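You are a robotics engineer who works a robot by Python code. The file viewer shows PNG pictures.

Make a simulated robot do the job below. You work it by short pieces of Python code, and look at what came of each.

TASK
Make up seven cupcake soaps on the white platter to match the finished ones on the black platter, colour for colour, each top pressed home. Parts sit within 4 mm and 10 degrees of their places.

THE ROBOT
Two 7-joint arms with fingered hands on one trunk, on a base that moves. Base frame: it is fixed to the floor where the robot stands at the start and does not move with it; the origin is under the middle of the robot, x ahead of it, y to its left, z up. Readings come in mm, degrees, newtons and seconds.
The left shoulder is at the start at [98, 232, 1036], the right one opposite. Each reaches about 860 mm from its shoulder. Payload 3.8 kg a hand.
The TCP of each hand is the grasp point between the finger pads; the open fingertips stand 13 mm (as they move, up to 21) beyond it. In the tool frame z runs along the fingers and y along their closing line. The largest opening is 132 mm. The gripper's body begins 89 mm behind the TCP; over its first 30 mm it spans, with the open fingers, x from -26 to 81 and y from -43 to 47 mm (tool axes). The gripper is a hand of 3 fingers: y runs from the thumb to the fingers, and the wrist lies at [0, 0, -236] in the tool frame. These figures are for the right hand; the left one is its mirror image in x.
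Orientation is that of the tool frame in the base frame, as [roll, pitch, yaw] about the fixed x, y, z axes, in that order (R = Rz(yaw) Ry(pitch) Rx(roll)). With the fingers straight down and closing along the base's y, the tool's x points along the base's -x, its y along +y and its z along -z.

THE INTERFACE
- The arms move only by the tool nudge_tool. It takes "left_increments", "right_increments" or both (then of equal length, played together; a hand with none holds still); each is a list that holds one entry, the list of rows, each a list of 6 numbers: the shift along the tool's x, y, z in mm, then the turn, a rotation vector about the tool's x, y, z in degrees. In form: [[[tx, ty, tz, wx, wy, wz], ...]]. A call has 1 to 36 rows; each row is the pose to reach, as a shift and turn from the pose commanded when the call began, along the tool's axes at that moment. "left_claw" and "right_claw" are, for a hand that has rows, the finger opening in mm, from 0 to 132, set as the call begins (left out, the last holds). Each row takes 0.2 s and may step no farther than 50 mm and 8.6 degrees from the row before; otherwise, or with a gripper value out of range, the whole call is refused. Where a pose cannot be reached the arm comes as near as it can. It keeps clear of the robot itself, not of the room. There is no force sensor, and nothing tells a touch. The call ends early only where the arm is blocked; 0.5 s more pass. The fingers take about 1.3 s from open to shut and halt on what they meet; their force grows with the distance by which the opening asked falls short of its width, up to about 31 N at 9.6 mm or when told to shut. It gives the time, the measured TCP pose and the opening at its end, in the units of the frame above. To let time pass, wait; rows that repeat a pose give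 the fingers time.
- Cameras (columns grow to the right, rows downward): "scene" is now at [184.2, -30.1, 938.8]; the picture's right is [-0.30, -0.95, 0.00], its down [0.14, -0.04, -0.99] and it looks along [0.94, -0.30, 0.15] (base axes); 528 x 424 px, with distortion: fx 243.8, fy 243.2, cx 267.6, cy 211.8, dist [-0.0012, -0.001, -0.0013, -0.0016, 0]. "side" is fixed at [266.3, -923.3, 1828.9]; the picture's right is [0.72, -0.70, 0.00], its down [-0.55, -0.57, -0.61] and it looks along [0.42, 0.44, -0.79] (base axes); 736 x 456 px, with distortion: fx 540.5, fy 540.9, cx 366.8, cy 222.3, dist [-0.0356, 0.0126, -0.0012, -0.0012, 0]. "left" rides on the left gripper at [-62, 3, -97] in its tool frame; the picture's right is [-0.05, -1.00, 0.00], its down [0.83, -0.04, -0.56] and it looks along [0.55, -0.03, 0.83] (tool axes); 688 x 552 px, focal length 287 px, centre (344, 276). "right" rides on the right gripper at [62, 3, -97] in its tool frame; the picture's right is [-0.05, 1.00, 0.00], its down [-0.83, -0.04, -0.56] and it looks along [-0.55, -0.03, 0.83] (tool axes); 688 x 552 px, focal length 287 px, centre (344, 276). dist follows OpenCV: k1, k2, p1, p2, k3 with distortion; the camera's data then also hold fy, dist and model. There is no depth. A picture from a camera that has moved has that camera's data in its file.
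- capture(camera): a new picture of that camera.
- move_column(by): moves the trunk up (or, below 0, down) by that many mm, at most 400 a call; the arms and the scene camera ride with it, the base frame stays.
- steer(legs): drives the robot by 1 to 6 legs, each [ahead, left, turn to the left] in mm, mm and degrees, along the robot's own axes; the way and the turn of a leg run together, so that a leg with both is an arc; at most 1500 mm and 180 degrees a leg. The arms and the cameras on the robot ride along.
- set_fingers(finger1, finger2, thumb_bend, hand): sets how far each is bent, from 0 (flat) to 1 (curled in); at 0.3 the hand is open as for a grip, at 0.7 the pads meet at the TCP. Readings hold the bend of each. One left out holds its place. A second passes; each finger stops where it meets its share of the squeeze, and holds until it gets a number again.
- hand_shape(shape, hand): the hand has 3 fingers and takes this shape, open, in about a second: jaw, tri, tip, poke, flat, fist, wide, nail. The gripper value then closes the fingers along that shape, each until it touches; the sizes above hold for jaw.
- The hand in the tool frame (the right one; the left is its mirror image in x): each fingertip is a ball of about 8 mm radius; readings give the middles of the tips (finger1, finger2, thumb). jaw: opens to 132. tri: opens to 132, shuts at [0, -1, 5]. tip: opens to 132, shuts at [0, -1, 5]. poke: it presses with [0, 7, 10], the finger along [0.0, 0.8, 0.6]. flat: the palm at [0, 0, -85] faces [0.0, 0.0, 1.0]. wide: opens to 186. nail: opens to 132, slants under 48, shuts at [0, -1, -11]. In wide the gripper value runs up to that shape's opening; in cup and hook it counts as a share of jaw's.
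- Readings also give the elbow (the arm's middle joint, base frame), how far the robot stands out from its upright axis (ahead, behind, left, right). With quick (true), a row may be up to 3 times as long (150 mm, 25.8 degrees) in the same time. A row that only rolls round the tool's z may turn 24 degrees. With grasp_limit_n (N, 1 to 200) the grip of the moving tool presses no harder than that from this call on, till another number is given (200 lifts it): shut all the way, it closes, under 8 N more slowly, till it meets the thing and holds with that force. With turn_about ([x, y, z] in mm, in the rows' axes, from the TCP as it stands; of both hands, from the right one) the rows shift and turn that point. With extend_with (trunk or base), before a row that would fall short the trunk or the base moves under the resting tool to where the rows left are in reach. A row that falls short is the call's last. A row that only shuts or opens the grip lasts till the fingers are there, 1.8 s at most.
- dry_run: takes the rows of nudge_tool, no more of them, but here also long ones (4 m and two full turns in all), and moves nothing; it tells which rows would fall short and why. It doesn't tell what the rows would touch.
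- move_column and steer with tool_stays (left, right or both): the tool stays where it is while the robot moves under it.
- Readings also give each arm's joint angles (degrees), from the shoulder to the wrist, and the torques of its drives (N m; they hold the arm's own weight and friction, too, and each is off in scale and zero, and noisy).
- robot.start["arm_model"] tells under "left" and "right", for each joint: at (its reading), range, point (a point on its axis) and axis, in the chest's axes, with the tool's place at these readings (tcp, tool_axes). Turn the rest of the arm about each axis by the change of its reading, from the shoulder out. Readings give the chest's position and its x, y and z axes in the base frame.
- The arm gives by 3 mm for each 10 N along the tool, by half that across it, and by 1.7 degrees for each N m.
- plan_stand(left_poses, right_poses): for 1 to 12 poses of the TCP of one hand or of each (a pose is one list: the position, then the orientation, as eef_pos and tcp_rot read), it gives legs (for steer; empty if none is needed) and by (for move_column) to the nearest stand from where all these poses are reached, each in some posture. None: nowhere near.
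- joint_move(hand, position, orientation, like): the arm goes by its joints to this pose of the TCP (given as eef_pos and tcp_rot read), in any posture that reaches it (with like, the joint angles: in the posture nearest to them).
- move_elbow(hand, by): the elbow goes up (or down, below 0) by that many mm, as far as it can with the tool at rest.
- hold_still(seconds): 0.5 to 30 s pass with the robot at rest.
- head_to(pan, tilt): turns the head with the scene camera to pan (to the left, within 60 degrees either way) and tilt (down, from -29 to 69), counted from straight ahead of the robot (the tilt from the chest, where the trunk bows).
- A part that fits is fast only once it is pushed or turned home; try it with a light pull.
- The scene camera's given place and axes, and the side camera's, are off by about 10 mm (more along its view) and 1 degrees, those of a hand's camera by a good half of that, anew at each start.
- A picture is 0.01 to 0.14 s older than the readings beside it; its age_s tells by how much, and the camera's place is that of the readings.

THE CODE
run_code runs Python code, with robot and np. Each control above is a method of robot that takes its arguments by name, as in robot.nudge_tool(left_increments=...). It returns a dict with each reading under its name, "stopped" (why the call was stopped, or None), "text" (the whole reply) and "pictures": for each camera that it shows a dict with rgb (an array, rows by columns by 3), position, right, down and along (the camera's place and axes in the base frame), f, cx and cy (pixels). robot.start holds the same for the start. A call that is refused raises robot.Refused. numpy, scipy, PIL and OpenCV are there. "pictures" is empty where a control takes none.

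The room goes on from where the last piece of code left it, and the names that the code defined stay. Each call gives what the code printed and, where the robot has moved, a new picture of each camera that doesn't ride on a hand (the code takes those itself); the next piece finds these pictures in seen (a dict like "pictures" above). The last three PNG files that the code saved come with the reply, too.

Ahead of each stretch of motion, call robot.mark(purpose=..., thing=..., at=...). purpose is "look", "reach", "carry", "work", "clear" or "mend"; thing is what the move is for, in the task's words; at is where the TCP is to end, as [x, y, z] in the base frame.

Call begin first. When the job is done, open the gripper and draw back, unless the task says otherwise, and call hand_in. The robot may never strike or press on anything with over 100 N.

Request:
begin()

```text
The code runs in /workdir/runs/start0.
time_s: 0.0
left_eef_pos: [438.3, -29.4, 986.8]
left_tcp_rot: [179.9, -0.1, -180.0]
left_opening: 132.0
left_shape: jaw
left_bend: [0.3, 0.3, 0.3]
left_fingertips: [[-12.1, 73.6, 4.8], [12.4, 74.0, 5.3], [-0.6, -75.4, 3.8]]
left_joint angles: [136.7, 39.7, -66.6, 93.4, -69.8, 102.8, -2.0]
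left_joint torques: [16.34, 3.57, 6.09, -1.13, -0.08, 0.03, 0.01]
left_elbow: [401.5, 256.5, 1147.4]
right_eef_pos: [322.7, -434.5, 1126.5]
right_tcp_rot: [-180.0, 0.0, -180.0]
right_opening: 131.8
right_shape: jaw
right_bend: [0.3, 0.3, 0.3]
right_fingertips: [[11.8, 74.0, 4.2], [-12.3, 74.5, 5.7], [-0.1, -74.8, 3.6]]
right_joint angles: [153.1, 17.7, 69.4, 100.5, 49.5, 115.2, -13.1]
right_joint torques: [10.67, 0.12, -4.43, -2.97, -0.11, 0.05, 0.02]
right_elbow: [359.6, -174.2, 1218.5]
trunk travel left (down, up): [-325.0, 157.0]
robot x, y, heading: [0.3, 2.2, 0.0]
stands out: [526.0, 283.0, 318.0, 520.0]
chest position: [50.7, 0.8, 1025.3]
chest axes: [[0.8578, 0.0, -0.514], [0.0, 1.0, 0.0], [0.514, 0.0, 0.8578]]
head pan, tilt: [-17.5, -8.4]
at 0 s; pictures: scene, side
```

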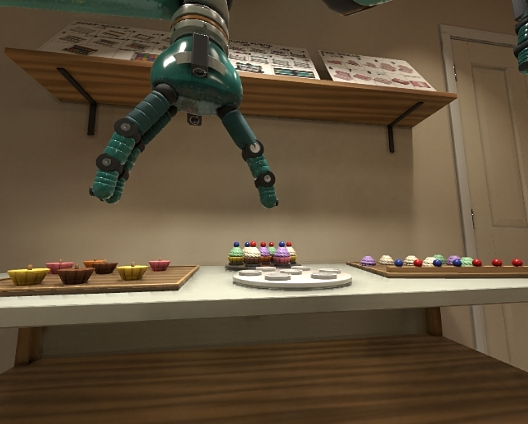

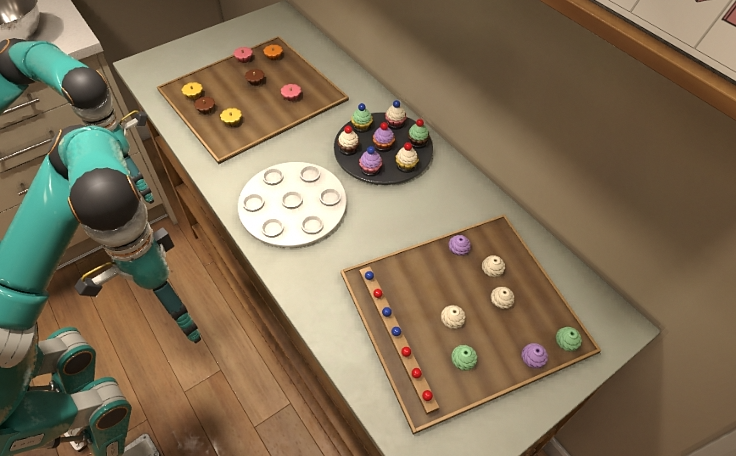

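```python
import numpy as np, cv2, json, os
from PIL import Image
print(robot.start.keys())
for k,v in robot.start.items():
    if k not in('pictures','text'): print(k,v)
for k,v in robot.start['pictures'].items():
    print(k,{a:(b if a!='rgb' else b.shape) for a,b in v.items()})
P={}
for c in ['side','scene','left','right']:
    r=robot.capture(camera=c); P[c]=r['pictures'][c]
    print(c,{a:(b if a!='rgb' else b.shape) for a,b in P[c].items()})
def save(img,name,crop=None,s=1):
    if crop is not None:
        x0,y0,x1,y1=crop; img=img[y0:y1,x0:x1]
    if s!=1: img=cv2.resize(img,None,fx=s,fy=s,interpolation=cv2.INTER_CUBIC)
    Image.fromarray(img).save(name)
save(P['left']['rgb'],'l0.png'); save(P['right']['rgb'],'r0.png')
save(P['side']['rgb'],'s0.png',(220,85,460,260),5)
print(os.getcwd())
```

```text
dict_keys(['stopped', 'text', 'time_s', 'left_eef_pos', 'left_tcp_rot', 'left_opening', 'left_shape', 'left_bend', 'left_fingertips', 'left_joint angles', 'left_joint torques', 'left_elbow', 'right_eef_pos', 'right_tcp_rot', 'right_opening', 'right_shape', 'right_bend', 'right_fingertips', 'right_joint angles', 'right_joint torques', 'right_elbow', 'trunk travel left (down, up)', 'robot x, y, heading', 'stands out', 'chest position', 'chest axes', 'head pan, tilt', 'pictures', 'arm_model'])
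stopped None
time_s 0.0
left_eef_pos [438.3, -29.4, 986.8]
left_tcp_rot [179.9, -0.1, -180.0]
left_opening 132.0
left_shape jaw
left_bend [0.3, 0.3, 0.3]
left_fingertips [[-12.1, 73.6, 4.8], [12.4, 74.0, 5.3], [-0.6, -75.4, 3.8]]
left_joint angles [136.7, 39.7, -66.6, 93.4, -69.8, 102.8, -2.0]
left_joint torques [16.34, 3.57, 6.09, -1.13, -0.08, 0.03, 0.01]
left_elbow [401.5, 256.5, 1147.4]
right_eef_pos [322.7, -434.5, 1126.5]
right_tcp_rot [-180.0, 0.0, -180.0]
right_opening 131.8
right_shape jaw
right_bend [0.3, 0.3, 0.3]
right_fingertips [[11.8, 74.0, 4.2], [-12.3, 74.5, 5.7], [-0.1, -74.8, 3.6]]
right_joint angles [153.1, 17.7, 69.4, 100.5, 49.5, 115.2, -13.1]
right_joint torques [10.67, 0.12, -4.43, -2.97, -0.11, 0.05, 0.02]
right_elbow [359.6, -174.2, 1218.5]
trunk travel left (down, up) [-325.0, 157.0]
robot x, y, heading [0.3, 2.2, 0.0]
stands out [526.0, 283.0, 318.0, 520.0]
chest position [50.7, 0.8, 1025.3]
chest axes [[0.8578, 0.0, -0.514], [0.0, 1.0, 0.0], [0.514, 0.0, 0.8578]]
head pan, tilt [-17.5, -8.4]
arm_model {'left': {'at': [136.72, 39.67, -66.64, 93.38, -69.83, 102.82, -1.96], 'range': [[-66.0, 170.0], [-23.0, 147.0], [-147.0, 147.0], [2.0, 144.0], [-164.0, 164.0], [-115.0, 115.0], [-172.0, 172.0]], 'point': [[20.0, 173.9, 0.0], [34.0, 232.5, 33.7], [95.3, 248.6, 106.8], [236.8, 257.6, 284.8], [247.3, 168.0, 327.3], [230.1, -29.2, 369.5], [258.4, -29.2, 322.3]], 'axis': [[0.0, -0.9553, -0.2955], [-0.728, -0.2026, 0.655], [-0.6335, -0.1665, -0.7556], [0.7722, -0.1965, -0.6042], [0.0851, 0.9744, -0.2081], [0.8573, 0.0348, 0.5137], [-0.514, 0.0003, 0.8578]], 'slides': [False, False, False, False, False, False, False], 'tcp': [351.6, -29.2, 166.7], 'tool_axes': [[-0.8578, -0.0006, -0.514], [-0.0004, 1.0, -0.0006], [0.514, -0.0003, -0.8578]]}, 'right':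 {'at': [153.09, 17.71, 69.38, 100.49, 49.52, 115.16, -13.13], 'range': [[-66.0, 170.0], [-23.0, 147.0], [-147.0, 147.0], [2.0, 144.0], [-164.0, 164.0], [-115.0, 115.0], [-172.0, 172.0]], 'point': [[20.0, -173.9, 0.0], [29.2, -231.5, 36.9], [73.0, -206.9, 119.5], [165.7, -174.5, 324.9], [139.6, -255.6, 376.6], [59.6, -434.0, 429.0], [87.9, -434.0, 381.9]], 'axis': [[0.0, -0.9553, 0.2955], [0.8917, -0.1337, -0.4323], [0.4525, 0.2548, 0.8546], [0.8331, -0.4625, -0.3033], [-0.395, -0.8814, 0.259], [0.8353, -0.2272, 0.5007], [0.5141, 0.0, -0.8577]], 'slides': [False, False, False, False, False, False, False], 'tcp': [181.1, -434.0, 226.3], 'tool_axes': [[-0.8577, 0.0, -0.5141], [0.0, 1.0, 0.0], [0.5141, 0.0, -0.8577]]}}
scene {'position': array([184.2, -30.1, 938.8]), 'right': array([-0.3005, -0.9538,  0.    ]), 'down': array([ 0.14  , -0.0441, -0.9892]), 'along': array([ 0.9435, -0.2972,  0.1467]), 'f': 243.8, 'cx': 267.6, 'cy': 211.8, 'fy': 243.2, 'dist': array([-0.0012, -0.001 , -0.0013, -0.0016,  0.    ]), 'model': 'radial', 'age_s': 0.091, 'rgb': (424, 528, 3)}
right {'position': array([ 261.2, -430.9, 1224. ]), 'right': array([ 5.290e-02,  9.986e-01, -4.000e-04]), 'down': array([ 0.8311, -0.0438,  0.5544]), 'along': array([ 0.5536, -0.0297, -0.8323]), 'f': 287.4, 'cx': 344.0, 'cy': 276.0, 'age_s': 0.082, 'rgb': (552, 688, 3)}
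left {'position': array([ 500. ,  -27.2, 1083.9]), 'right': array([ 5.140e-02, -9.987e-01,  3.000e-04]), 'down': array([-0.8316, -0.0426,  0.5538]), 'along': array([-0.553 , -0.0288, -0.8326]), 'f': 287.4, 'cx': 344.0, 'cy': 276.0, 'age_s': 0.078, 'rgb': (552, 688, 3)}
side {'position': array([ 266.3, -923.3, 1828.9]), 'right': array([ 0.7164, -0.6977,  0.    ]), 'down': array([-0.5541, -0.5689, -0.6077]), 'along': array([ 0.424 ,  0.4354, -0.7941]), 'f': 540.5, 'cx': 366.8, 'cy': 222.3, 'fy': 540.9, 'dist': array([-0.0356,  0.0126, -0.0012, -0.0012,  0.    ]), 'model': 'radial', 'age_s': 0.11, 'rgb': (456, 736, 3)}
side {'position': array([ 266.3, -923.3, 1828.9]), 'right': array([ 0.7164, -0.6977,  0.    ]), 'down': array([-0.5541, -0.5689, -0.6077]), 'along': array([ 0.424 ,  0.4354, -0.7941]), 'f': 540.5, 'cx': 366.8, 'cy': 222.3, 'fy': 540.9, 'dist': array([-0.0356,  0.0126, -0.0012, -0.0012,  0.    ]), 'model': 'radial', 'age_s': 0.11, 'rgb': (456, 736, 3)}
scene {'position': array([184.2, -30.1, 938.8]), 'right': array([-0.3005, -0.9538,  0.    ]), 'down': array([ 0.14  , -0.0441, -0.9892]), 'along': array([ 0.9435, -0.2972,  0.1467]), 'f': 243.8, 'cx': 267.6, 'cy': 211.8, 'fy': 243.2, 'dist': array([-0.0012, -0.001 , -0.0013, -0.0016,  0.    ]), 'model': 'radial', 'age_s': 0.091, 'rgb': (424, 528, 3)}
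left {'position': array([ 500. ,  -27.2, 1083.9]), 'right': array([ 5.140e-02, -9.987e-01,  3.000e-04]), 'down': array([-0.8316, -0.0426,  0.5538]), 'along': array([-0.553 , -0.0288, -0.8326]), 'f': 287.4, 'cx': 344.0, 'cy': 276.0, 'age_s': 0.078, 'rgb': (552, 688, 3)}
right {'position': array([ 261.2, -430.9, 1224. ]), 'right': array([ 5.290e-02,  9.986e-01, -4.000e-04]), 'down': array([ 0.8311, -0.0438,  0.5544]), 'along': array([ 0.5536, -0.0297, -0.8323]), 'f': 287.4, 'cx': 344.0, 'cy': 276.0, 'age_s': 0.082, 'rgb': (552, 688, 3)}
/workdir/runs/start0
at 0 s; pictures: l0.png, r0.png, s0.png
```

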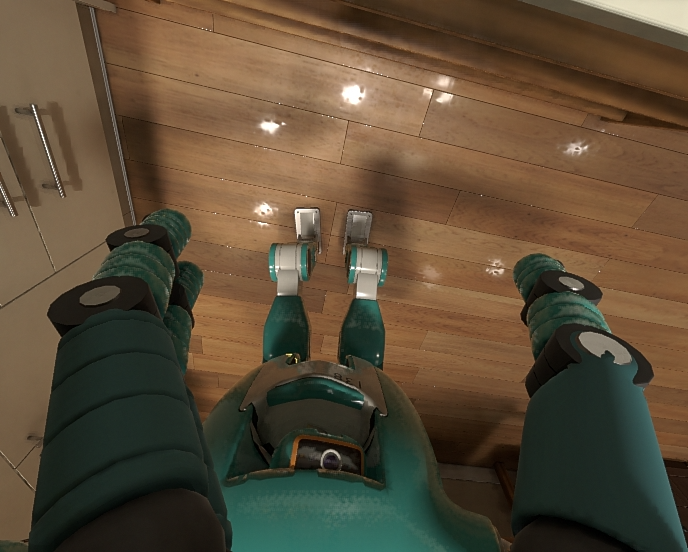

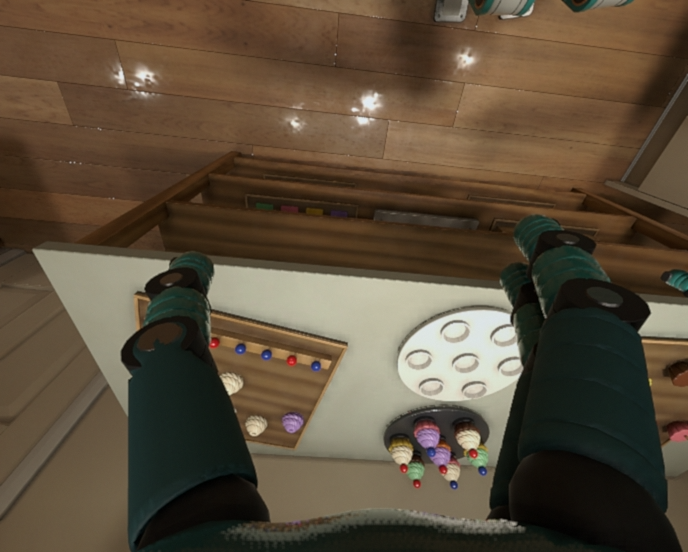

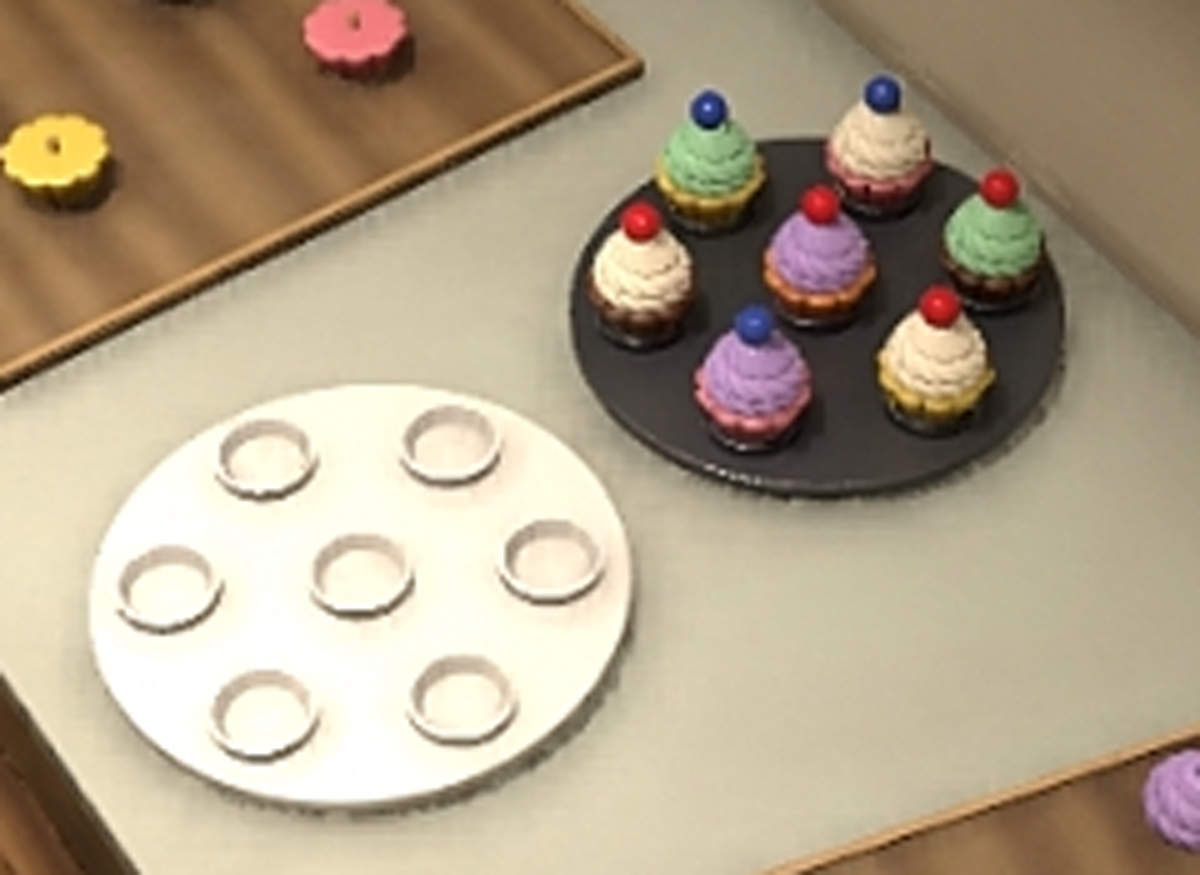

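```python
save(P['side']['rgb'],'s1.png',(150,30,360,170),6)
save(P['side']['rgb'],'s2.png',(335,205,610,440),4)
save(P['scene']['rgb'],'s3.png',(0,225,528,305),3)
```

```text
at 0 s; pictures: s1.png, s2.png, s3.png
```

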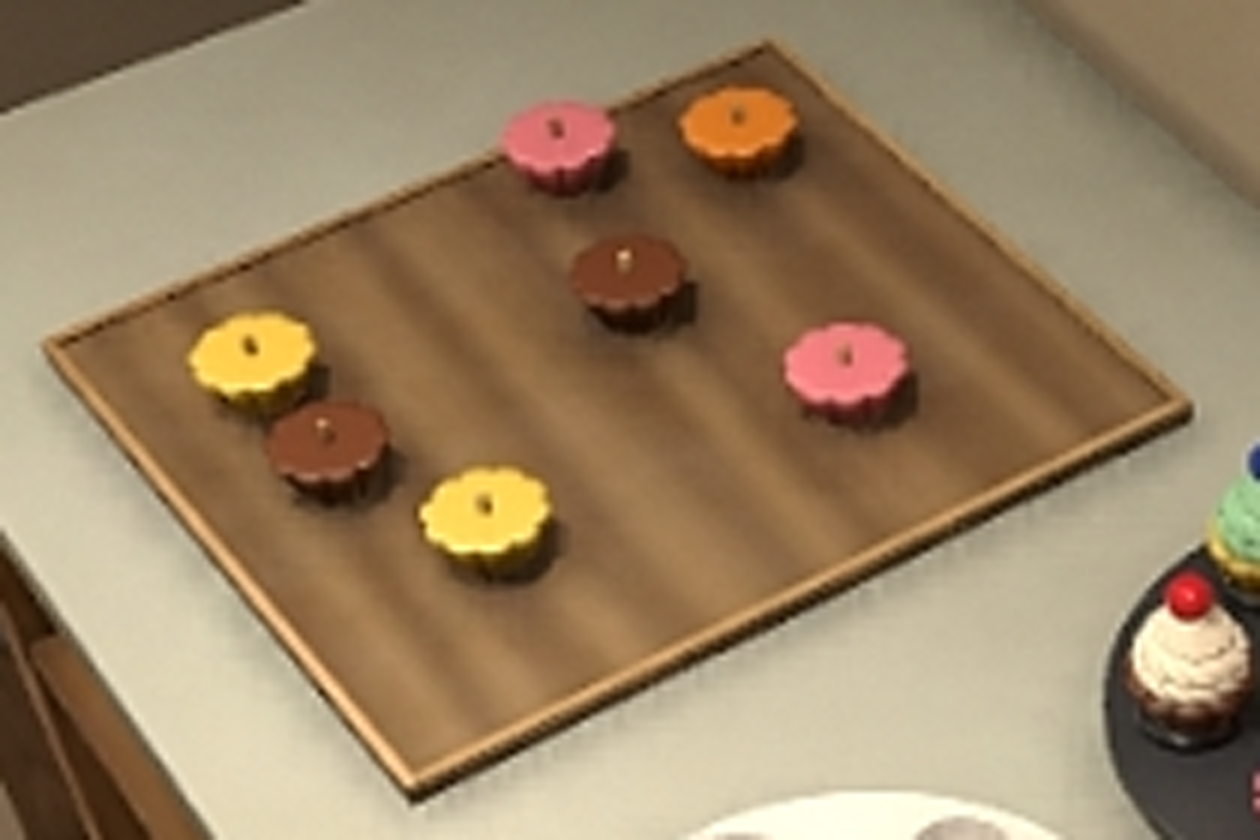

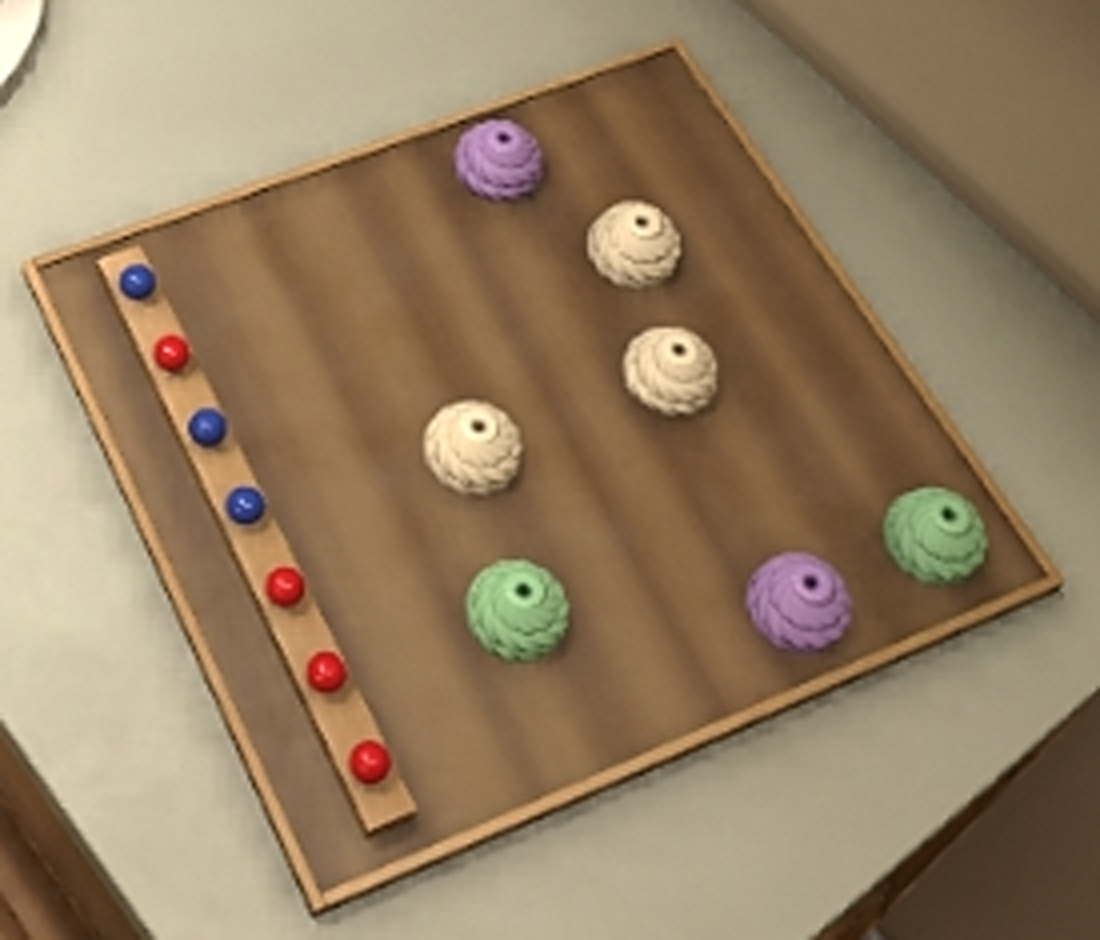

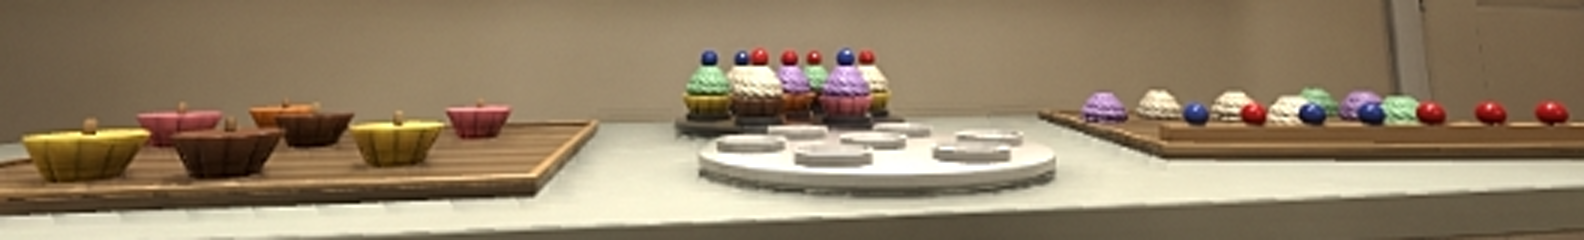

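```python
from scipy.spatial.transform import Rotation as Rot
from scipy.optimize import least_squares
def camR(c):
    R=np.array([c['right'],c['down'],c['along']],float)
    u,s,vt=np.linalg.svd(R); return u@vt
def camK(c): return np.array([[c['f'],0,c['cx']],[0,c.get('fy',c['f']),c['cy']],[0,0,1.]])
def proj(c,X):
    X=np.atleast_2d(np.array(X,float)); q=(X-c['position'])@camR(c).T
    x=q[:,0]/q[:,2]; y=q[:,1]/q[:,2]
    if 'dist' in c:
        k1,k2,p1,p2,k3=c['dist']; r2=x*x+y*y; f=1+k1*r2+k2*r2**2+k3*r2**3
        x,y=x*f+2*p1*x*y+p2*(r2+2*x*x), y*f+p1*(r2+2*y*y)+2*p2*x*y
    return np.stack([c['f']*x+c['cx'],c.get('fy',c['f'])*y+c['cy']],1)
def ray(c,uv):
    p=cv2.undistortPoints(np.array(uv,float).reshape(1,1,2),camK(c),np.array(c.get('dist',np.zeros(5)),float)).ravel()
    d=np.array([p[0],p[1],1])@camR(c); return d/np.linalg.norm(d)
def onz(c,uv,z):
    d=ray(c,uv); return c['position']+d*(z-c['position'][2])/d[2]
def tri(obs):
    A=np.zeros((3,3)); b=np.zeros(3)
    for c,uv in obs:
        d=ray(c,uv); M=np.eye(3)-np.outer(d,d); A+=M; b+=M@c['position']
    X=np.linalg.solve(A,b)
    return X,[np.round(proj(c,X)[0]-uv,1) for c,uv in obs]
np.set_printoptions(precision=1,suppress=True,linewidth=160)
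def cr(x0,y0,s): return lambda u,v:(x0+(u+.5)/s-.5,y0+(v+.5)/s-.5)
s0=cr(220,85,5); s1=cr(150,30,6); s2=cr(335,205,4); s3=cr(0,225,3)
pairs={'b1':(s2(137,282),s3(1196,113)),'b2':(s2(171,353),s3(1253,113)),'b3':(s2(207,427),s3(1312,113)),'b4':(s2(245,505),s3(1371,113)),'b5':(s2(285,586),s3(1431,113)),'b6':(s2(326,671),s3(1491,112)),'b7':(s2(369,761),s3(1552,112)),
'y1peg':(s1(250,340),s3(90,119)),'br1peg':(s1(323,425),s3(231,119)),'y2peg':(s1(484,498),s3(398,113)),'pk2':(s1(845,349),s3(481,100)),'pk1':(s1(556,123),s3(183,103)),
'blackblue':(s0(754,323),s3(846,57)),'blackred':(s0(640,220),s3(760,56)),'blackblue2':(s0(708,108),s3(709,58)),
'cornerL':(s1(413,782),s3(536,178)),'cornerL2':(s1(1190,402),s3(598,122)),'cornerR':(s2(27,263),s3(1166,146)),'cornerR2':(s2(678,42),s3(1040,112)),
'ringc':(s0(361,572),s3(872,136))}
for k,(a,b) in pairs.items():
    X,e=tri([(P['side'],a),(P['scene'],b)]); print(k,X,e)
save(P['right']['rgb'],'r1.png',(190,290,540,500),4)
save(P['scene']['rgb'],'s4.png',(0,0,528,140),3)
```

```text
b1 [ 668.  -516.6  904.4] [array([-0. ,  1.1]), array([-0.9, -0.5])]
b2 [ 651.1 -557.5  904.5] [array([-0.1,  1.2]), array([-1. , -0.5])]
b3 [ 633.9 -598.8  904.9] [array([-0.2,  1.7]), array([-1.4, -0.7])]
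b4 [ 617.  -640.   905.1] [array([-0.3,  1.9]), array([-1.7, -0.7])]
b5 [ 600.1 -681.2  905.4] [array([-0.5,  2.4]), array([-2.2, -0.8])]
b6 [ 583.  -721.9  906.3] [array([-0.7,  2.6]), array([-2.5, -0.8])]
b7 [ 565.9 -762.6  906.3] [array([-0.8,  2.9]), array([-2.9, -0.8])]
y1peg [741.8 241.5 906.9] [array([-0.8, -0.8]), array([1.4, 1.1])]
br1peg [732.6 167.7 907. ] [array([-0.5, -0.5]), array([0.7, 0.6])]
y2peg [754.9  79.5 907.6] [array([-0.5, -0.7]), array([0.8, 0.8])]
pk2 [926.   45.8 909.7] [array([-0.4, -0.6]), array([0.5, 0.5])]
pk1 [934.9 275.2 908.6] [array([-0.7, -0.8]), array([1. , 0.8])]
blackblue [ 887.5 -297.1  951.2] [array([-0.1, -0.2]), array([0.1, 0.1])]
blackred [ 897.2 -209.9  951.4] [array([-0.2, -0.5]), array([0.3, 0.3])]
blackblue2 [ 976.7 -173.3  950.2] [array([-0.3, -0.6]), array([0.3, 0.3])]
cornerL [648.6 -13.2 876.9] [array([0.2, 0.3]), array([-0.3, -0.3])]
cornerL2 [1033.6  -62.   881. ] [array([-0.2, -0.4]), array([0.2, 0.2])]
cornerR [ 644.1 -460.1  882.8] [array([-0.1,  1.5]), array([-1.4, -0.8])]
cornerR2 [1003.2 -605.3  884.8] [array([0. , 0.2]), array([-0.1, -0.1])]
ringc [ 692.3 -242.7  890.3] [array([-0. , -0.1]), array([0.1, 0. ])]
at 0 s; pictures: r1.png, s4.png
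```

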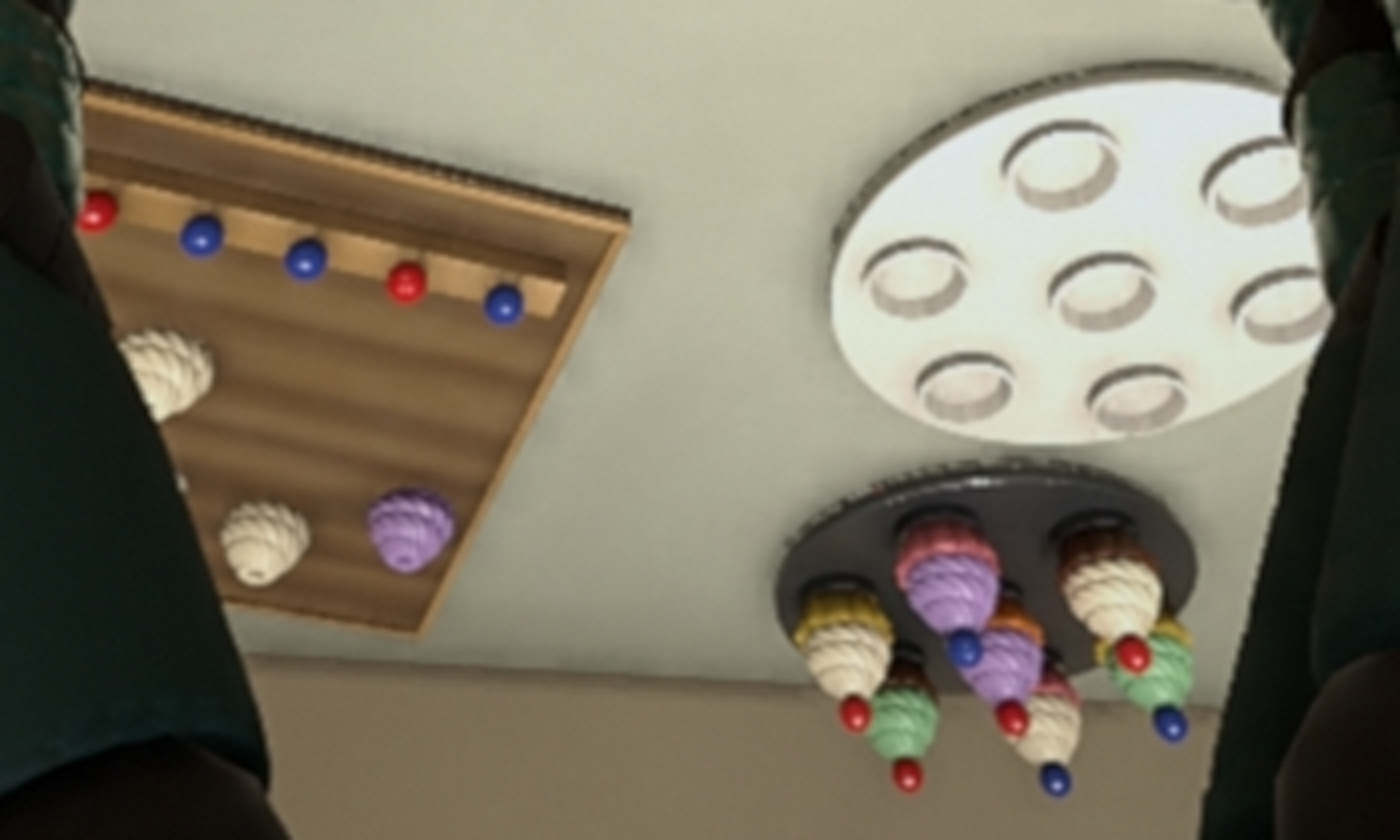

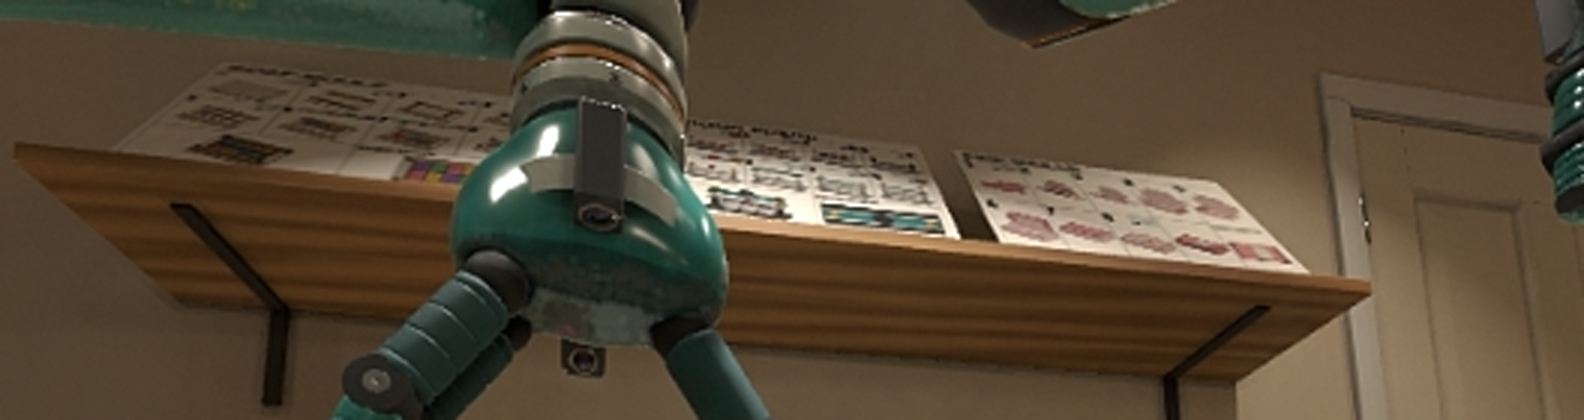

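```python
S=P['side']; C=P['scene']; Rr=P['right']; Lf=P['left']
r1=cr(190,290,4)
for k,ob in {'b1':[(S,s2(137,282)),(Rr,r1(503,303))],'b2':[(S,s2(171,353)),(Rr,r1(406,283))],'b4':[(S,s2(245,505)),(Rr,r1(201,236))],'ringc':[(S,s0(361,572)),(Rr,r1(1102,289))],'blackblue':[(S,s0(754,323)),(Rr,r1(963,648))],
  'knee':[(S,(103,405)),(Lf,(370,262))],'foot':[(S,(140,443)),(Lf,(360,217))]}.items():
    print(k,*tri(ob))
print('table corners',[onz(S,p,872) for p in [(113,63),(280,3),(660,330),(382,455),(250,262)]], onz(Rr,(33,249),872),onz(Rr,(500,283),872))
bases={'Y1':s1(252,354),'B1':s1(328,440),'Y2':s1(486,513),'P2':s1(846,364),'P1':s1(559,137),'B2':s1(628,271),'O':s1(738,126)}
B0={k:onz(S,v,901) for k,v in bases.items()}; print(B0)
sw={'V1':s2(503,137),'C1':s2(640,221),'C2':s2(679,349),'C3':s2(478,426),'G1':s2(523,590),'V2':s2(810,583),'G2':s2(947,513)}
W0={k:onz(S,v,911) for k,v in sw.items()}; print(W0)
rings={'c':s0(361,573),'a':s0(266,457),'b':s0(451,442),'d':s0(551,559),'e':s0(462,697),'f':s0(264,712),'g':s0(169,586)}
R0={k:onz(S,v,890) for k,v in rings.items()}
for k,v in R0.items(): d=v-R0['c']; print(k,v,np.hypot(*d[:2]).round(1),np.degrees(np.arctan2(d[1],d[0])).round(1))
blk={'c':s0(820,204),'a':s0(708,108),'b':s0(882,94),'d':s0(999,187),'e':s0(939,305),'f':s0(754,323),'g':s0(640,220)}
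K0={k:onz(S,v,951) for k,v in blk.items()}
for k,v in K0.items(): d=v-K0['c']; print(k,v,np.hypot(*d[:2]).round(1),np.degrees(np.arctan2(d[1],d[0])).round(1))
# shelf front lower edge
n=np.cross(ray(S,(592,0)),ray(S,(735,108)))
for uv in [(6,52),(230,75),(456,99)]:
    d=ray(C,uv); t=n@(S['position']-C['position'])/(n@d); print('shelf',C['position']+t*d)
```

```text
b1 [ 679.7 -504.9  881.8] [array([0., 0.]), array([0., 0.])]
b2 [ 662.9 -546.5  882.3] [array([-0. , -0.2]), array([-0.1, -0.2])]
b4 [ 629.6 -630.3  881.3] [array([ 0. , -0.1]), array([-0.1, -0.1])]
ringc [ 701.7 -228.2  868.4] [array([0.2, 0.4]), array([0.5, 0.3])]
blackblue [ 900.  -285.5  932.2] [array([0.2, 0.5]), array([0.6, 0.4])]
knee [ 106.9 -112.7  431. ] [array([ 3.1, -0.1]), array([-1.5,  2.3])]
foot [  93.4 -103.    90.3] [array([ 2.9, -0.5]), array([-1.2,  2.1])]
table corners [array([655.1, 532.6, 872. ]), array([1201.4,  441.2,  872. ]), array([1002.9, -989.2,  872. ]), array([ 451. , -770.6,  872. ]), array([ 526.7, -302.2,  872. ])] [ 427.8 -871.4  872. ] [ 520.2 -211.1  872. ]
{'Y1': array([739.9, 235.5, 901. ]), 'B1': array([731.3, 162.3, 901. ]), 'Y2': array([752.9,  75. , 901. ]), 'P2': array([925.1,  44. , 901. ]), 'P1': array([934. , 270.4, 901. ]), 'B2': array([895.8, 165. , 901. ]), 'O': array([1000.4,  217.4,  901. ])}
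{'V1': array([ 866.2, -588. ,  911. ]), 'C1': array([ 875.6, -670.7,  911. ]), 'C2': array([ 829.6, -730.2,  911. ]), 'C3': array([ 727. , -688.6,  911. ]), 'G1': array([ 677.8, -757.1,  911. ]), 'V2': array([ 773.8, -846.9,  911. ]), 'G2': array([ 848.4, -871.6,  911. ])}
c [ 691.9 -243.1  890. ] 0.0 0.0
a [ 705.1 -157.3  890. ] 86.9 81.3
b [ 773.3 -210.5  890. ] 87.7 21.8
d [ 759.  -296.9  890. ] 86.0 -38.7
e [ 678.7 -328.5  890. ] 86.4 -98.8
f [ 611.6 -274.6  890. ] 86.3 -158.6
g [ 625.  -188.6  890. ] 86.4 140.8
c [ 965.4 -262.7  951. ] 0.0 0.0
a [ 974.9 -176.1  951. ] 87.1 83.7
b [1043.6 -228.3  951. ] 85.4 23.7
d [1035.2 -313.9  951. ] 86.6 -36.3
e [ 956.4 -348.3  951. ] 86.2 -96.0
f [ 887.4 -297.4  951. ] 85.4 -156.0
g [ 896.6 -211.2  951. ] 85.9 143.2
shelf [1145.4  585.9 1589.4]
shelf [ 969.1 -138.7 1543.5]
shelf [ 771.8 -956.5 1490.5]
at 0 s; pictures: none, as the robot has not moved
```

```python
def pose(x,y,z,yaw): return [float(x),float(y),float(z),180.,0.,float(yaw)]
Lp=[pose(B0[k][0]+8,B0[k][1]+10,885,-9) for k in ['O','P1','Y1','Y2']]+[pose(R0[k][0]+8,R0[k][1]+12,z,-30) for k in 'def' for z in (890,)]
Rp=[pose(W0[k][0]+10,W0[k][1]+10,875,171) for k in ['G2','V1','V2','G1']]+[pose(R0[k][0]+8,R0[k][1]+12,z,190) for k in 'abg' for z in (930,)]
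for kw in [dict(left_poses=Lp),dict(right_poses=Rp),dict(left_poses=Lp,right_poses=Rp)]:
    try: print(robot.plan_stand(**kw)['text'])
    except Exception as e: print('ERR',e)
AM=robot.start['arm_model']
for h in AM:
    p=np.array(AM[h]['point']); print(h,[np.linalg.norm(p[i+1]-p[i]).round(1) for i in range(6)],np.linalg.norm(p[3]-p[1]),np.linalg.norm(p[5]-p[3]))
```

```text
legs: [[300.0, 75.0, 0.0], [0.0, 0.0, -60.0]]
by: 0.0
legs: [[225.0, -450.0, 0.0], [0.0, 0.0, 60.0]]
by: 0.0
legs: None
by: None
left [np.float64(69.0), np.float64(96.7), np.float64(227.6), np.float64(99.7), np.float64(202.4), np.float64(55.0)] 323.7422740390881 299.1207448506372
right [np.float64(69.0), np.float64(96.7), np.float64(227.7), np.float64(99.7), np.float64(202.4), np.float64(54.9)] 323.7672775312539 299.05563027637515
at 0 s; pictures: scene, side
```

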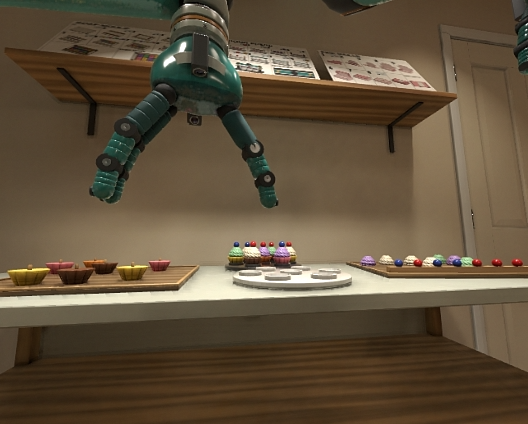

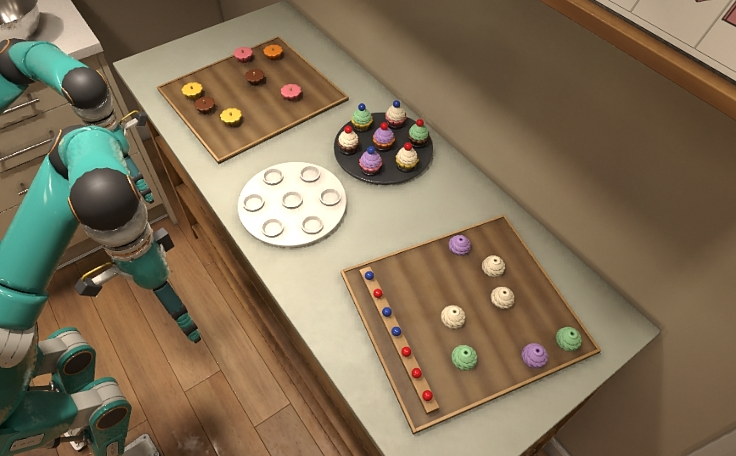

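```python
def Rz(d): return Rot.from_euler('z',d,degrees=True).as_matrix()
def rpy(a): return Rot.from_euler('xyz',a,degrees=True).as_matrix()
def fk(h,q,full=False):
    m=AM[h]; R=np.eye(3); t=np.zeros(3); pts=[]
    for i in range(7):
        a=np.array(m['axis'][i]); a=a/np.linalg.norm(a); p=np.array(m['point'][i])
        pts.append(R@p+t)
        Ri=Rot.from_rotvec(a*np.radians(q[i]-m['at'][i])).as_matrix()
        t=t+R@(p-Ri@p); R=R@Ri
    out=(R@np.array(m['tcp'])+t, R@np.array(m['tool_axes']).T)
    return out+(pts,) if full else out
def ik(h,p,Rt,chest,q0):
    cp,cR=chest; pc=cR.T@(np.array(p)-cp); Rc=cR.T@Rt
    rg=np.array(AM[h]['range']); q0=np.clip(q0,rg[:,0]+3.1,rg[:,1]-3.1)
    def f(q):
        a,b=fk(h,q); return np.r_[a-pc,Rot.from_matrix(b@Rc.T).as_rotvec()*300,(q-q0)*0.003]
    s=least_squares(f,q0,bounds=(rg[:,0]+3,rg[:,1]-3),max_nfev=60)
    return s.x,np.linalg.norm(s.fun[:6])
st=robot.start
ch=(np.array(st['chest position']),np.array(st['chest axes']).T)
for h in AM:
    a,b=fk(h,st[h+'_joint angles']); print(ch[1]@a+ch[0], (ch[1]@b).round(2))
img=S['rgb'].copy()
for z in range(400,1101,100):
    for x in (0,100,200):
        u,v=proj(S,[x,0,z])[0]; cv2.circle(img,(int(u),int(v)),2,[(255,0,0),(255,255,0),(0,0,255)][x//100],-1)
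save(img,'s5.png',(0,100,260,456),3)
save(Rr['rgb'],'r2.png',(180,120,688,300),3)
```

```text
[437.9 -28.4 987.7] [[-1.  0. -0.]
 [ 0.  1. -0.]
 [ 0. -0. -1.]]
[ 322.4 -432.9 1126.3] [[-1.  0.  0.]
 [ 0.  1.  0.]
 [-0.  0. -1.]]
at 0 s; pictures: s5.png, r2.png
```

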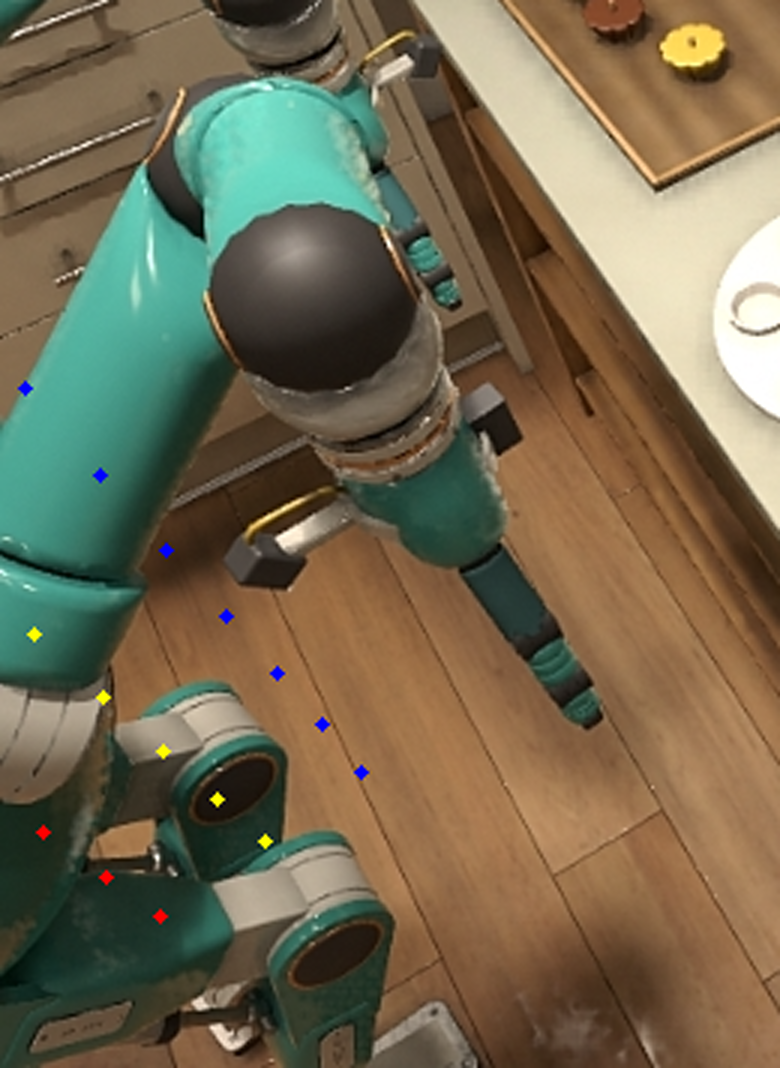

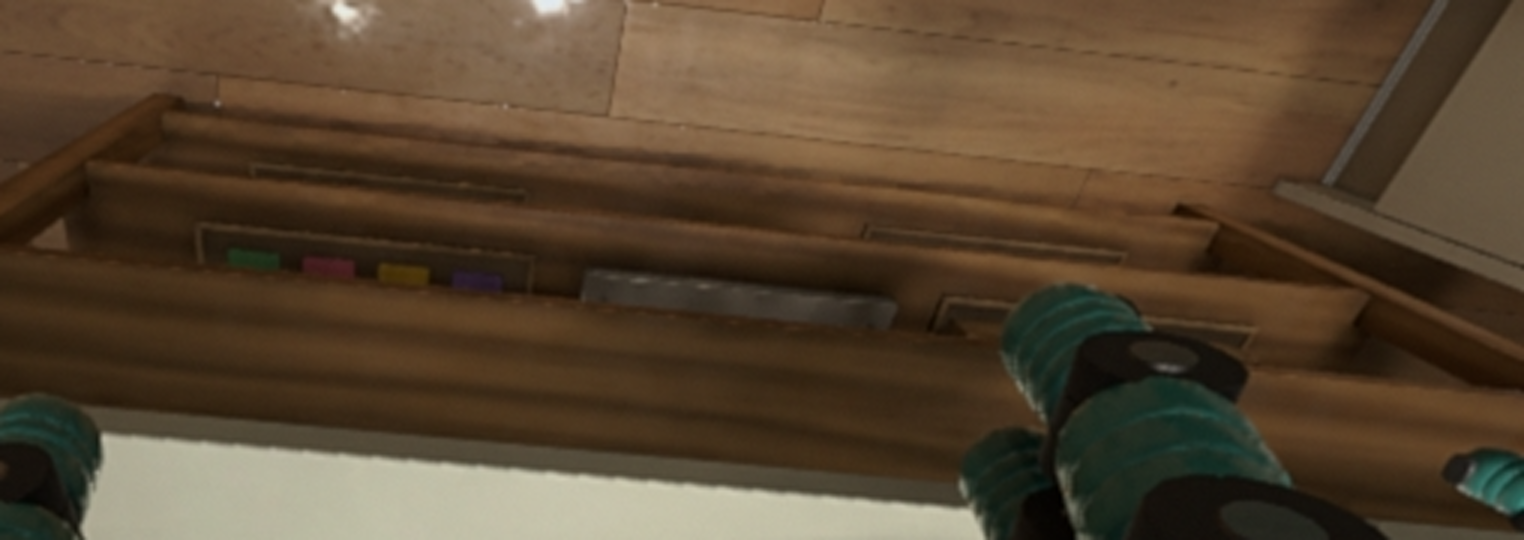

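```python
LOG=[]
def keep(r):
    global cur
    cur=r; LOG.append({k:v for k,v in r.items() if k not in('pictures','text')}); 
    if r.get('stopped'): print('STOPPED:',r['stopped'])
    return r
robot.mark(purpose='reach',thing='cupcake bases',at=[438,-29,1107])
r=keep(robot.move_column(by=120)); print(r['text'])
```

```text
time_s: 2.7
left_eef_pos: [437.3, -29.8, 1106.5]
left_tcp_rot: [179.8, -0.1, -179.9]
left_opening: 132.0
left_shape: jaw
left_bend: [0.3, 0.3, 0.3]
left_fingertips: [[-12.1, 73.6, 4.8], [12.4, 74.0, 5.3], [-0.6, -75.4, 3.8]]
left_joint angles: [118.2, 33.4, -62.5, 85.3, -75.6, 105.1, -8.7]
left_joint torques: [17.43, 5.21, 5.99, -0.79, -0.05, 0.07, 0.0]
left_elbow: [367.5, 248.0, 1259.2]
right_eef_pos: [323.4, -434.2, 1245.8]
right_tcp_rot: [179.9, 0.0, -179.9]
right_opening: 131.8
right_shape: jaw
right_bend: [0.3, 0.3, 0.3]
right_fingertips: [[11.8, 74.0, 4.2], [-12.3, 74.5, 5.7], [-0.1, -74.8, 3.6]]
right_joint angles: [137.3, 14.0, 77.3, 96.6, 54.6, 115.4, -5.6]
right_joint torques: [12.47, 1.8, -4.38, -2.46, 0.03, 0.05, 0.0]
right_elbow: [321.9, -172.2, 1338.6]
trunk travel left (down, up): [-445.0, 37.0]
robot x, y, heading: [0.3, 2.2, 0.0]
stands out: [525.0, 280.0, 317.0, 520.0]
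chest position: [10.4, -0.5, 1150.3]
chest axes: [[0.9607, 0.0, -0.2776], [0.0, 1.0, 0.0], [0.2776, 0.0, 0.9607]]
head pan, tilt: [-17.5, -0.1]
at 3 s; pictures: scene, side
```

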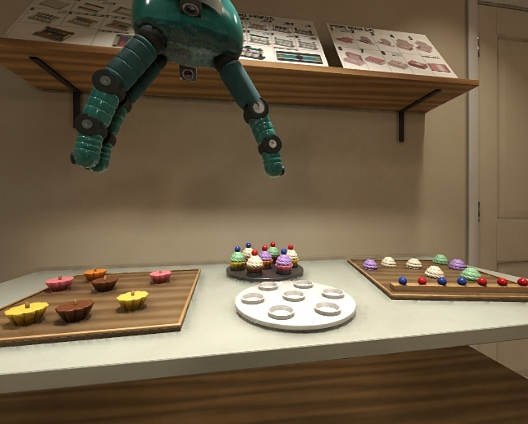

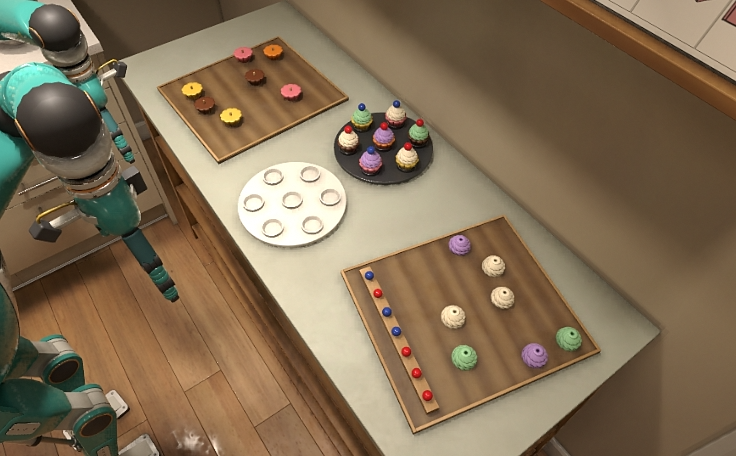

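```python
PIC=[]
def snap(cams=('left','right','scene'),tag=''):
    out={}
    for c in cams:
        r=robot.capture(camera=c); p=dict(r['pictures'][c]); p['cam']=c; p['tag']=tag
        p['st']={k:v for k,v in r.items() if k not in('pictures','text')}
        p['id']=len(PIC); PIC.append(p); out[c]=p
    return out
for c in ['side','scene','left','right']:
    p=dict(P[c]); p['cam']=c; p['tag']='start'; p['st']={k:v for k,v in robot.start.items() if k not in('pictures','text','arm_model')}; p['id']=len(PIC); PIC.append(p)
Q=snap(('left','right','scene','side'),'up')
print(Q['scene']['st'].keys()); print({a:b for a,b in Q['scene'].items() if a not in('rgb','st')})
cp0=np.array(cur['chest position']); cR0=np.array(cur['chest axes']).T
TH=-9.2
def stand(u,v,hd):
    p=Rz(TH)@np.array([u,v,0.]); R=Rz(TH+hd); return (p+R@cp0,R@cR0)
def Rdown(yaw): return rpy([180,0,yaw])
off=np.array([9,11,0.])
def test(h,chs,pts,q0):
    o=[]
    for name,p,yaw in pts:
        q,e=ik(h,p,Rdown(yaw),chs,np.array(q0)); o.append((name,round(e,1),q.round(0)))
    return o
Lpts=[(k,[*(B0[k]+off)[:2],885],195) for k in B0]+[(k,[*(R0[k]+off)[:2],890],171) for k in R0]
for u,v,hd in [(340,-50,0),(340,-20,-15),(340,-60,-20)]:
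    print('stand',u,v,hd)
    for o in test('left',stand(u,v,hd),Lpts,[80,40,-60,70,-70,90,0]): print('  ',o)
save(Q['right']['rgb'],'r0.png')
```

```text
dict_keys(['stopped', 'taken'])
{'position': array([ 205.8,  -31.5, 1066.1]), 'right': array([-0.3, -1. ,  0. ]), 'down': array([ 0., -0., -1.]), 'along': array([ 1. , -0.3,  0. ]), 'f': 243.8, 'cx': 267.6, 'cy': 211.8, 'fy': 243.2, 'dist': array([-0., -0., -0., -0.,  0.]), 'model': 'radial', 'age_s': 0.078, 'cam': 'scene', 'tag': 'up', 'id': 6}
stand 340 -50 0
   ('Y1', np.float64(0.0), array([ 67., 105., -66., 121., -85.,  69., -31.]))
   ('B1', np.float64(0.0), array([ 67.,  96., -59., 127., -90.,  76., -16.]))
   ('Y2', np.float64(0.0), array([ 74.,  78., -60., 123., -93.,  85.,  -3.]))
   ('P2', np.float64(0.0), array([ 88.,  58., -68.,  78., -92.,  87., -27.]))
   ('P1', np.float64(0.0), array([ 78.,  76., -64.,  67., -87.,  84., -57.]))
   ('B2', np.float64(0.0), array([ 79.,  75., -63.,  87., -90.,  84., -36.]))
   ('O', np.float64(0.0), array([ 88.,  58., -69.,  41., -89.,  86., -64.]))
   ('c', np.float64(0.0), array([ 97.,  24., -72.,  98., -97.,  92.,   3.]))
   ('a', np.float64(0.0), array([ 91.,  38., -68., 111., -97.,  93.,   1.]))
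   ('b', np.float64(0.0), array([ 97.,  30., -71.,  89., -96.,  90., -11.]))
   ('d', np.float64(0.0), array([102.,  15., -74.,  72., -94.,  89., -12.]))
   ('e', np.float64(0.0), array([103.,  10., -74.,  80., -95.,  89.,   1.]))
   ('f', np.float64(0.0), array([ 99.,  16., -73., 103., -98.,  93.,  17.]))
   ('g', np.float64(0.0), array([ 92.,  29., -70., 118., -98.,  95.,  17.]))
stand 340 -20 -15
   ('Y1', np.float64(0.0), array([ 47., 129., -65., 133., -78.,  47., -30.]))
   ('B1', np.float64(0.0), array([ 61., 118., -67., 140., -88.,  59., -10.]))
   ('Y2', np.float64(0.0), array([ 63.,  98., -56., 136., -91.,  75.,   6.]))
   ('P2', np.float64(0.0), array([ 74.,  78., -60.,  95., -90.,  84., -17.]))
   ('P1', np.float64(0.0), array([ 63., 102., -66.,  86., -75.,  71., -50.]))
   ('B2', np.float64(0.0), array([ 66.,  98., -62., 103., -83.,  73., -28.]))
   ('O', np.float64(0.0), array([ 70.,  86., -61.,  69., -83.,  81., -50.]))
   ('c', np.float64(0.0), array([ 92.,  36., -68., 107., -98.,  93.,  15.]))
   ('a', np.float64(0.0), array([ 85.,  50., -64., 121., -97.,  94.,  13.]))
   ('b', np.float64(0.0), array([ 90.,  44., -67., 101., -96.,  92.,   0.]))
   ('d', np.float64(0.0), array([ 97.,  30., -71.,  85., -96.,  90.,  -0.]))
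   ('e', np.float64(0.0), array([ 99.,  22., -72.,  89., -96.,  91.,  12.]))
   ('f', np.float64(0.0), array([ 95.,  25., -70., 109., -98.,  94.,  27.]))
   ('g', np.float64(0.0), array([ 88.,  38., -67., 126., -99.,  97.,  29.]))
stand 340 -60 -20
   ('Y1', np.float64(0.0), array([ 73., 138., -96., 130., -80.,  50., -42.]))
   ('B1', np.float64(0.0), array([ 37., 135., -61., 138., -77.,  39., -25.]))
   ('Y2', np.float64(0.0), array([ 68., 115., -72., 138., -89.,  62.,  -3.]))
   ('P2', np.float64(0.0), array([ 68.,  92., -60.,  99., -85.,  78., -21.]))
   ('P1', np.float64(0.0), array([ 63., 110., -77.,  83., -65.,  64., -61.]))
   ('B2', np.float64(0.0), array([ 66., 110., -73., 103., -75.,  65., -37.]))
   ('O', np.float64(0.0), array([ 62.,  95., -62.,  68., -75.,  76., -58.]))
   ('c', np.float64(0.0), array([ 86.,  48., -65., 119., -98.,  94.,  18.]))
   ('a', np.float64(0.0), array([ 78.,  63., -60., 131., -96.,  92.,  14.]))
   ('b', np.float64(0.0), array([ 87.,  58., -67., 112., -94.,  89.,   2.]))
   ('d', np.float64(0.0), array([ 92.,  43., -69.,  98., -96.,  91.,   4.]))
   ('e', np.float64(0.0), array([ 93.,  34., -69., 103., -97.,  93.,  17.]))
   ('f', np.float64(0.0), array([ 89.,  36., -67., 121., -99.,  96.,  32.]))
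   ('g', np.float64(0.0), array([ 81.,  50., -63., 136., -98.,  98.,  32.]))
at 3 s; pictures: r0.png
```

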